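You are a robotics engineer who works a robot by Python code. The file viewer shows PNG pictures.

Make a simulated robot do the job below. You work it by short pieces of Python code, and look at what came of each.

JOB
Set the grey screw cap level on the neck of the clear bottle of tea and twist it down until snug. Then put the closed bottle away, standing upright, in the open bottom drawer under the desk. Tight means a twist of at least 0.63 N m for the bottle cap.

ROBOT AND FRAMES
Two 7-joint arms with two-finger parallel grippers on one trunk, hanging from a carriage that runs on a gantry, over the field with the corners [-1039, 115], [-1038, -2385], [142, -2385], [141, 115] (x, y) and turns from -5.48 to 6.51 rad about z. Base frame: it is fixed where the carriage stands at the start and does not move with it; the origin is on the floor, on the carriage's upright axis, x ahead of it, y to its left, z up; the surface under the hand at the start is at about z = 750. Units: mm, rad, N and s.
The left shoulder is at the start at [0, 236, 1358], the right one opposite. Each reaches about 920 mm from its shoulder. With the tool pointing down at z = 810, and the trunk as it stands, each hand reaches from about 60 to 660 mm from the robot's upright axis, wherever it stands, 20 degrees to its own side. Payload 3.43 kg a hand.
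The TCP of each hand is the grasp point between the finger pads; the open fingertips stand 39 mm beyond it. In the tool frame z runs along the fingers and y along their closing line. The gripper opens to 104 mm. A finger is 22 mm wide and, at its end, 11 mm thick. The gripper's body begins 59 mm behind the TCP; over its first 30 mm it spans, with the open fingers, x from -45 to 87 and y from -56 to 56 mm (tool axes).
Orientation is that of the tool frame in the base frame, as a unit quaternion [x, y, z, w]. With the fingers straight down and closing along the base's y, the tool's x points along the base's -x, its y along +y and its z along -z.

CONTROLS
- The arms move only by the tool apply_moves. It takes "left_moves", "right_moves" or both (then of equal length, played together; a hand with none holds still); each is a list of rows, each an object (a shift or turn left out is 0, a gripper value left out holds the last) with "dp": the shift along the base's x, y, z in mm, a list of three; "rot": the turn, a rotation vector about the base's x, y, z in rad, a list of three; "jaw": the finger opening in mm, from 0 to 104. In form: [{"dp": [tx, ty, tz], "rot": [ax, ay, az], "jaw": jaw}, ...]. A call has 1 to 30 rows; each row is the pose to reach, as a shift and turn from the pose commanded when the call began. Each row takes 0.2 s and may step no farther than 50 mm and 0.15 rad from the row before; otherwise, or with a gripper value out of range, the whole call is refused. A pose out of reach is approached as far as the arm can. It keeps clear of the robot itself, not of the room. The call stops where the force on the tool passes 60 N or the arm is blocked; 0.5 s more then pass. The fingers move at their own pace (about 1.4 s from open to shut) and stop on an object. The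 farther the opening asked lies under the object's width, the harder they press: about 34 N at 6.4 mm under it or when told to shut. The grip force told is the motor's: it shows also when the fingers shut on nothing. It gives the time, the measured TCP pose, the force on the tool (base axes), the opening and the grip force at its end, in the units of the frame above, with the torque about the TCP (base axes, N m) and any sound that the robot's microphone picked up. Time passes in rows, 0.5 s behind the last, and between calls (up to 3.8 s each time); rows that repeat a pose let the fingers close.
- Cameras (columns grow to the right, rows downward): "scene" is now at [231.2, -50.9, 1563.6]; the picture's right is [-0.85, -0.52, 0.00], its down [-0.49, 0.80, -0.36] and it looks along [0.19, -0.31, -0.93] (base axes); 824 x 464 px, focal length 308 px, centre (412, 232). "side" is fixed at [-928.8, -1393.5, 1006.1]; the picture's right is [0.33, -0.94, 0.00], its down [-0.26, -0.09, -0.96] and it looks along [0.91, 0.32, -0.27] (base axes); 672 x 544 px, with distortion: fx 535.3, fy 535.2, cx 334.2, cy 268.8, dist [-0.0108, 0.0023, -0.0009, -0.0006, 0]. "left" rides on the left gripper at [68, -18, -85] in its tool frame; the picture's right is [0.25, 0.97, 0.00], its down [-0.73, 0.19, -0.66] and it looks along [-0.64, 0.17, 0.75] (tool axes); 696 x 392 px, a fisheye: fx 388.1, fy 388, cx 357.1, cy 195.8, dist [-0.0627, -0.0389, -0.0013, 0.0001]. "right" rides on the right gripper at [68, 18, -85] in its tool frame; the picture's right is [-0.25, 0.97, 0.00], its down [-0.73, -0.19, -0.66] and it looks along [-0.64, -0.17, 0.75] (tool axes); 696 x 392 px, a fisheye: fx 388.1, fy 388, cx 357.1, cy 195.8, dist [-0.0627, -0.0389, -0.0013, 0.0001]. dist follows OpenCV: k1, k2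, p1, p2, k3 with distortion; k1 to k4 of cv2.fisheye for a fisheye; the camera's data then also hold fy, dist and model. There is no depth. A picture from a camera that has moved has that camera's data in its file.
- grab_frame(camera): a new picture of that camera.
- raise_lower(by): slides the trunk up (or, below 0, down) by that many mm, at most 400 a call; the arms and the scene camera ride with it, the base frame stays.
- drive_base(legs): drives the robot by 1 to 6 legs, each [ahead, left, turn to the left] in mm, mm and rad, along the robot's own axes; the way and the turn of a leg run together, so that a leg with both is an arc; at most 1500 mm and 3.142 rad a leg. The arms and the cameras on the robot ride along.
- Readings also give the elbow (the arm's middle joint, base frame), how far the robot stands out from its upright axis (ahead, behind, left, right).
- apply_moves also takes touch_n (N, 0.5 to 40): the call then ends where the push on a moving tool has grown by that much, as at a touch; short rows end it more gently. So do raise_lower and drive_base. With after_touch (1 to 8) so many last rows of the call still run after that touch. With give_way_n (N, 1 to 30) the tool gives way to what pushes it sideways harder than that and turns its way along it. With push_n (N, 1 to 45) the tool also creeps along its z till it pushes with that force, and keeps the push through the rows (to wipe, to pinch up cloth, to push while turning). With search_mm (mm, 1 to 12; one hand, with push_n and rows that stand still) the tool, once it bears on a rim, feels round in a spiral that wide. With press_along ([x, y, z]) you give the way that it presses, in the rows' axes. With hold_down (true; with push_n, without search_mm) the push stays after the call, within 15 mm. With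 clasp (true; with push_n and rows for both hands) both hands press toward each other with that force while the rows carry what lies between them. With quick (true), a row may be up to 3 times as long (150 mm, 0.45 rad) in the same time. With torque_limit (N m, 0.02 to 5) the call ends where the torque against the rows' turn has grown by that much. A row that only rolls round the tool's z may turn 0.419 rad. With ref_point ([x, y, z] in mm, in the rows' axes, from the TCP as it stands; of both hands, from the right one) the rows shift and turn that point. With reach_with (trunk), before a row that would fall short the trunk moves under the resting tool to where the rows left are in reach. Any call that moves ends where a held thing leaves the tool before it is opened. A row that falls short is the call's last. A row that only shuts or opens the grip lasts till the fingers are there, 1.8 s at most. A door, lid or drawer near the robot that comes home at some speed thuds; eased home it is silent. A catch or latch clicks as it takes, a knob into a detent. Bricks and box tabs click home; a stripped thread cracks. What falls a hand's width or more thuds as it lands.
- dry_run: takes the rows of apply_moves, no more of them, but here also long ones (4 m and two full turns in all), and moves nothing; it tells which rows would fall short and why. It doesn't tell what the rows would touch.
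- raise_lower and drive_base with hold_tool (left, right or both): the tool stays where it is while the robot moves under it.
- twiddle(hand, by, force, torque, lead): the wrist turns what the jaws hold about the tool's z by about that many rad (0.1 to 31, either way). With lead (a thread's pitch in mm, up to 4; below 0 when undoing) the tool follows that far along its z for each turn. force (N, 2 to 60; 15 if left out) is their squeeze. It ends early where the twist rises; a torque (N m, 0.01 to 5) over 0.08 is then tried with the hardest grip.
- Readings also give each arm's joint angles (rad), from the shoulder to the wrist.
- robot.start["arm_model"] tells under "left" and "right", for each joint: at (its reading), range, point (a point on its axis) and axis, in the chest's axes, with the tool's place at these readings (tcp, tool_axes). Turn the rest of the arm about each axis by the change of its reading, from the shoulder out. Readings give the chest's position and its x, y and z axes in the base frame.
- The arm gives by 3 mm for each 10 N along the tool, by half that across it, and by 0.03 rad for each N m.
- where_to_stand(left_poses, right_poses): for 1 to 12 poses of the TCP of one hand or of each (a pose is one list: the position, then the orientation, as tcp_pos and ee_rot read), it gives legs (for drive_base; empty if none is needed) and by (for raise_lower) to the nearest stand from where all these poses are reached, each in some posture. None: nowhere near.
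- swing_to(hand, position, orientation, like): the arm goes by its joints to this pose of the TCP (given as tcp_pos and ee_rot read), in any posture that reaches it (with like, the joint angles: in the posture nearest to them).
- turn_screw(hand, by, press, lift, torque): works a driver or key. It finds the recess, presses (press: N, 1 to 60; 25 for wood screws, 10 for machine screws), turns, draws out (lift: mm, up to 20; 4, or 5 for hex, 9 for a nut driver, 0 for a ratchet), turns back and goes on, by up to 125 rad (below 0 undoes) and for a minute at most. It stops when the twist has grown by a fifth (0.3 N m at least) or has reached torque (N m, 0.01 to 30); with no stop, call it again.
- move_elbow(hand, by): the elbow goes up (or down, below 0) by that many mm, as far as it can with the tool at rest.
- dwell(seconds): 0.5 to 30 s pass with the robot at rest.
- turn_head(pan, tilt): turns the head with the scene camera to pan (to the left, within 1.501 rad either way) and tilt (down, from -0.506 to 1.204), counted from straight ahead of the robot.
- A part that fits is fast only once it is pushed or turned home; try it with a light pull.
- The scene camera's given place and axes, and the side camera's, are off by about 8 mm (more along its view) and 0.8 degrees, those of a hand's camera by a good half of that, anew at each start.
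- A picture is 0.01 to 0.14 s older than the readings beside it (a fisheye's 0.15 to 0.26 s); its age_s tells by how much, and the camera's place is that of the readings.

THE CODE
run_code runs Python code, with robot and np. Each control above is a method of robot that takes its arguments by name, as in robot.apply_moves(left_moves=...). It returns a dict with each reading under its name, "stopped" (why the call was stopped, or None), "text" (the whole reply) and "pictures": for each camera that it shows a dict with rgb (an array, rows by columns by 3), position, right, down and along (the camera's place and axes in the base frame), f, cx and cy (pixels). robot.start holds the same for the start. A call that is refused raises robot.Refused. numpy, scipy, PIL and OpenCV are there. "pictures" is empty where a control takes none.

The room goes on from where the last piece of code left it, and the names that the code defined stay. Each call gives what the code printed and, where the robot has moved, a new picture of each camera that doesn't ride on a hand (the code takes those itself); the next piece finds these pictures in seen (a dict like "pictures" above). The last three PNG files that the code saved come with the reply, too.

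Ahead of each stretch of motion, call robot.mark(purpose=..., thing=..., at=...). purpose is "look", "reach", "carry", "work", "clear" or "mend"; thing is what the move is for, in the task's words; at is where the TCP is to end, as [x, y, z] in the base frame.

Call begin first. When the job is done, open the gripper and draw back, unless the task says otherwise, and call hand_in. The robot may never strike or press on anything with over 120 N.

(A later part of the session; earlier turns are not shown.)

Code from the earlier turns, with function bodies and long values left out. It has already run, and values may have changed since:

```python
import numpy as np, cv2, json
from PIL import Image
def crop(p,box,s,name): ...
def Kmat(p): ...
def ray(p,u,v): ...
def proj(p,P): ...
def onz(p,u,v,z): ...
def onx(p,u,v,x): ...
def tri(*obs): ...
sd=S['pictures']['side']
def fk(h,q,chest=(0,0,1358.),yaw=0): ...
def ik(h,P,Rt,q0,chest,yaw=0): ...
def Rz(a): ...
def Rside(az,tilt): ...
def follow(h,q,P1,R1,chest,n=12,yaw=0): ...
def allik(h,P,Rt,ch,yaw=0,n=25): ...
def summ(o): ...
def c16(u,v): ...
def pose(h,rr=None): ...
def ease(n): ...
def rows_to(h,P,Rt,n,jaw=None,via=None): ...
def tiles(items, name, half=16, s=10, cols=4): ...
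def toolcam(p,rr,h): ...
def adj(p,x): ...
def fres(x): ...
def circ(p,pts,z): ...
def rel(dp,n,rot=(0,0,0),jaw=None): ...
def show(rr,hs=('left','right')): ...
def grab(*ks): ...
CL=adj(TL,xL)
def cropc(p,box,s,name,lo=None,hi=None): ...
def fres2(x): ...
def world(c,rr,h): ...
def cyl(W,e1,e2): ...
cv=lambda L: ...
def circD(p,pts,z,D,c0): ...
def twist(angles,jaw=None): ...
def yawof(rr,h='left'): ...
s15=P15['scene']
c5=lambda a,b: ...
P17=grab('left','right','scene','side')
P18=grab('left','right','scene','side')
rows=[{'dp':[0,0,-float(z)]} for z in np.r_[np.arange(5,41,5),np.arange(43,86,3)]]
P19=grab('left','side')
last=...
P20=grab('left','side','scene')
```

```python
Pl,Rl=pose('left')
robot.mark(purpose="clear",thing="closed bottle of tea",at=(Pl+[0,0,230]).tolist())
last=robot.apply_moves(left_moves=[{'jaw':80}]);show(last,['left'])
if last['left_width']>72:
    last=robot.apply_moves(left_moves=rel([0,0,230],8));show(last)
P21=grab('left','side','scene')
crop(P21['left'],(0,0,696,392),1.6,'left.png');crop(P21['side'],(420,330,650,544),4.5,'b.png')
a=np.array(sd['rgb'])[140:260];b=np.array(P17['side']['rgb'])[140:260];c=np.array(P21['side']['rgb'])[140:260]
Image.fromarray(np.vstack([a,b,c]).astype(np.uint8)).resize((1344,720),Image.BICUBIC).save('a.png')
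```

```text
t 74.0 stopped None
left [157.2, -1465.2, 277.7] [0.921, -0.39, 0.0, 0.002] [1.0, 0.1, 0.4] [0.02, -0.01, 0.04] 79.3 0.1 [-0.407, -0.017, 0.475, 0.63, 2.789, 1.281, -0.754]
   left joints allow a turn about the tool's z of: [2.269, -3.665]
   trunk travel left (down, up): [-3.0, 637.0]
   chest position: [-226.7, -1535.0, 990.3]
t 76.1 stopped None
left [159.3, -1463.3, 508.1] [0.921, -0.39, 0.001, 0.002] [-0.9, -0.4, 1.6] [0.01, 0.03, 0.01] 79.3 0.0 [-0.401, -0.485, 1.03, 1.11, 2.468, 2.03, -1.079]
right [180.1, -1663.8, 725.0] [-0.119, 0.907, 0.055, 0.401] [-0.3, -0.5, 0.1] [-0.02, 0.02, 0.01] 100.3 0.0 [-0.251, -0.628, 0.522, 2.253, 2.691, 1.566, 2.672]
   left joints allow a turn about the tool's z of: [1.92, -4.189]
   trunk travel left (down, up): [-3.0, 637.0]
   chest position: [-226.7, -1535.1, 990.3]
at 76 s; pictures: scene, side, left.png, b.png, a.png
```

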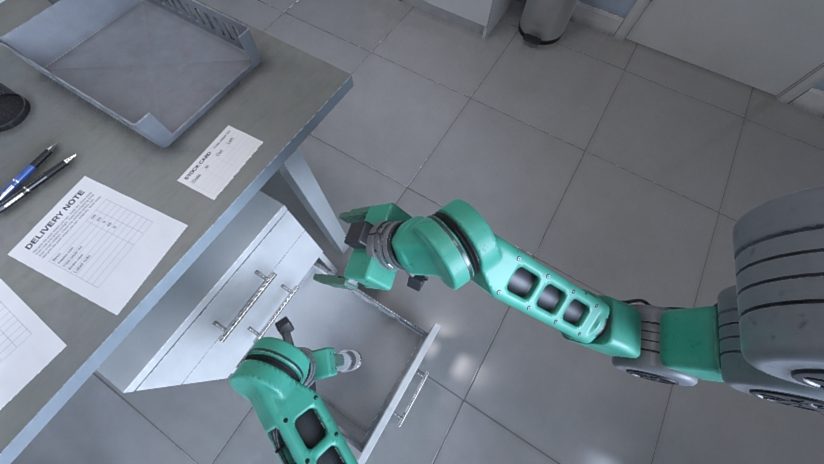

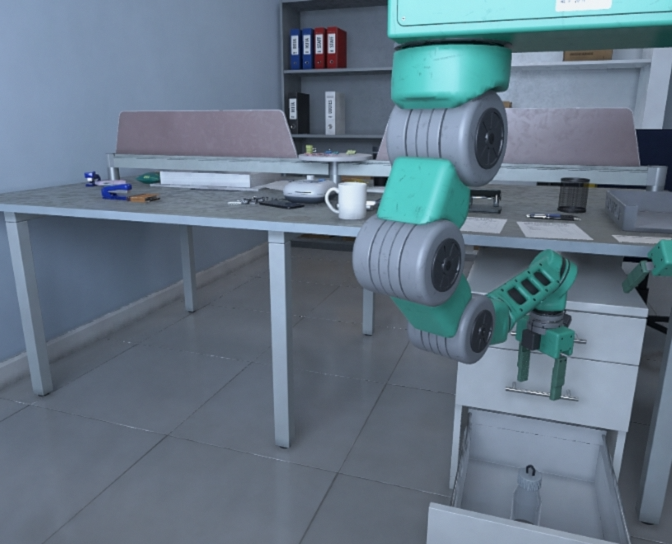

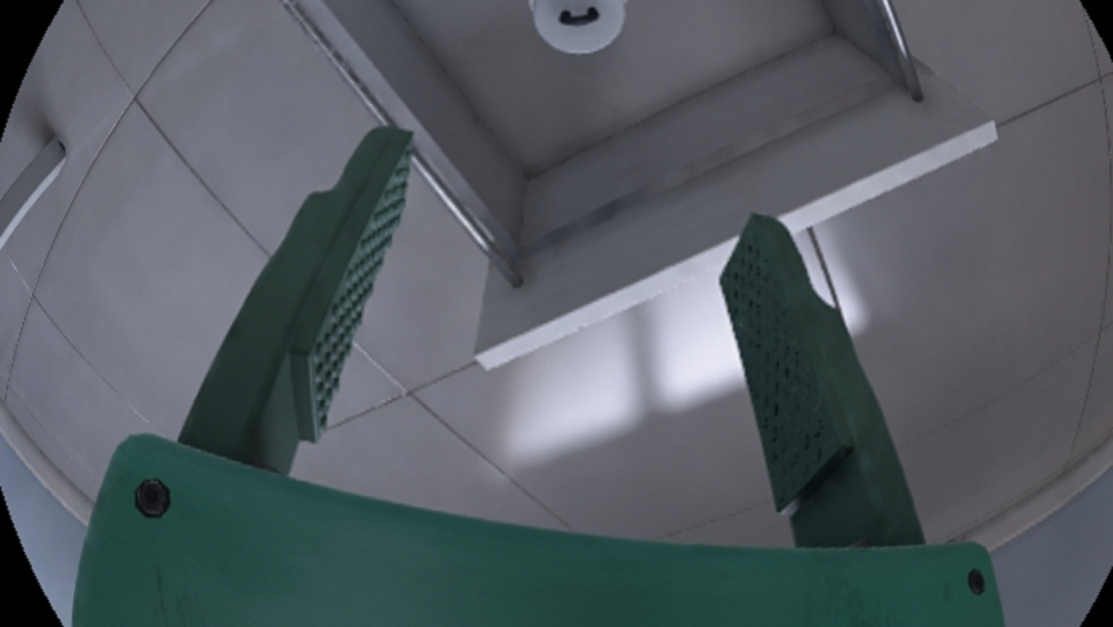

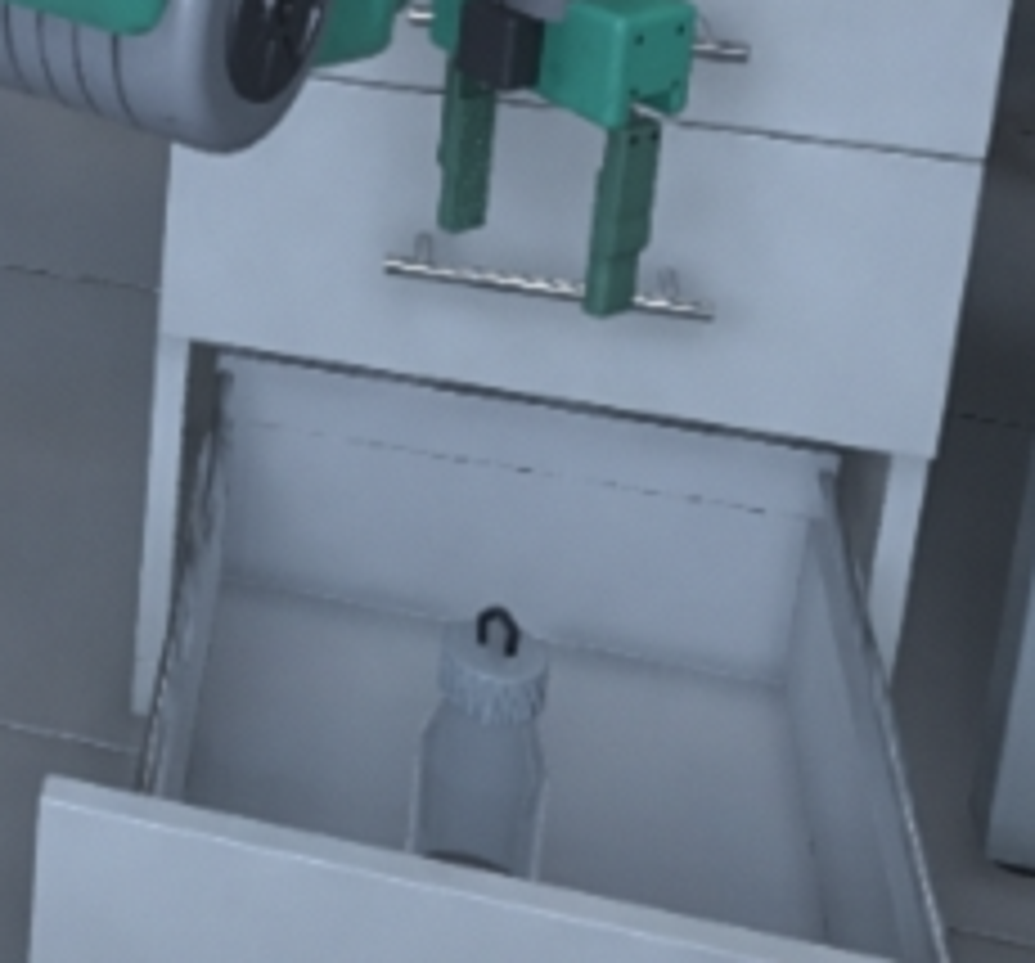

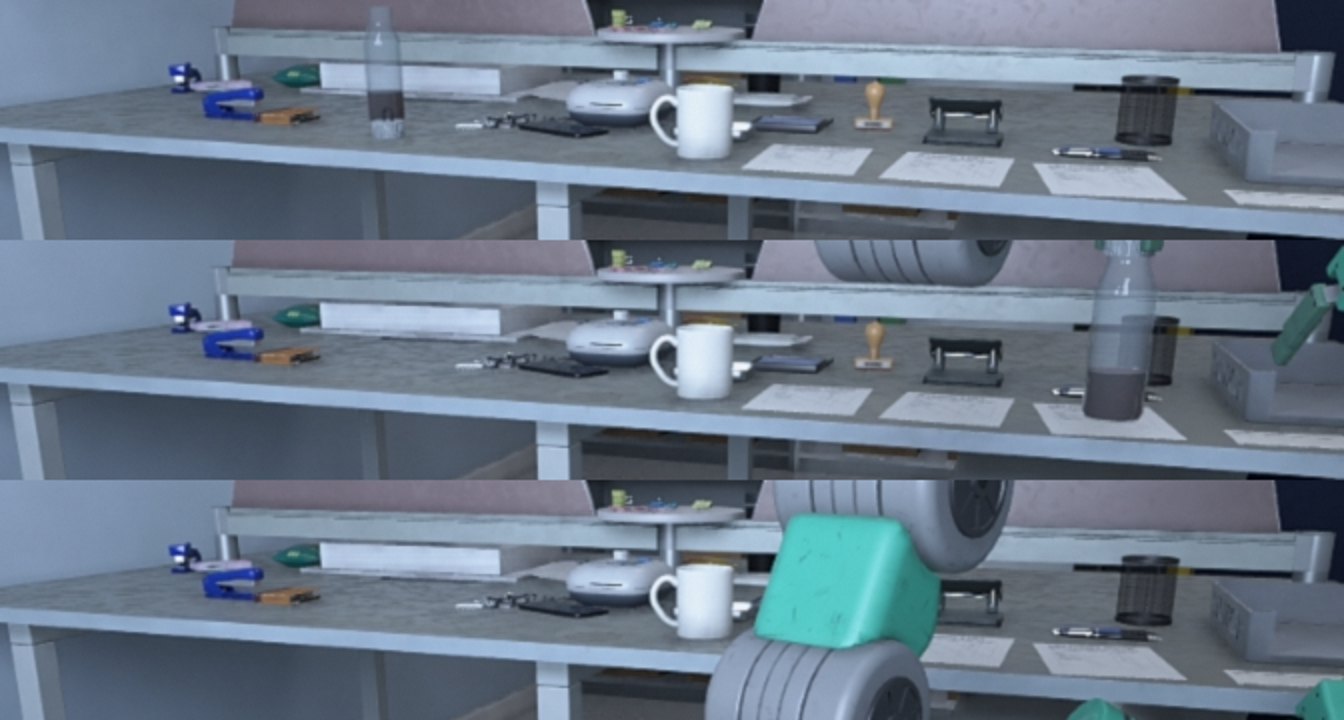

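Request:
hand_in()

```text
Handed in.
```

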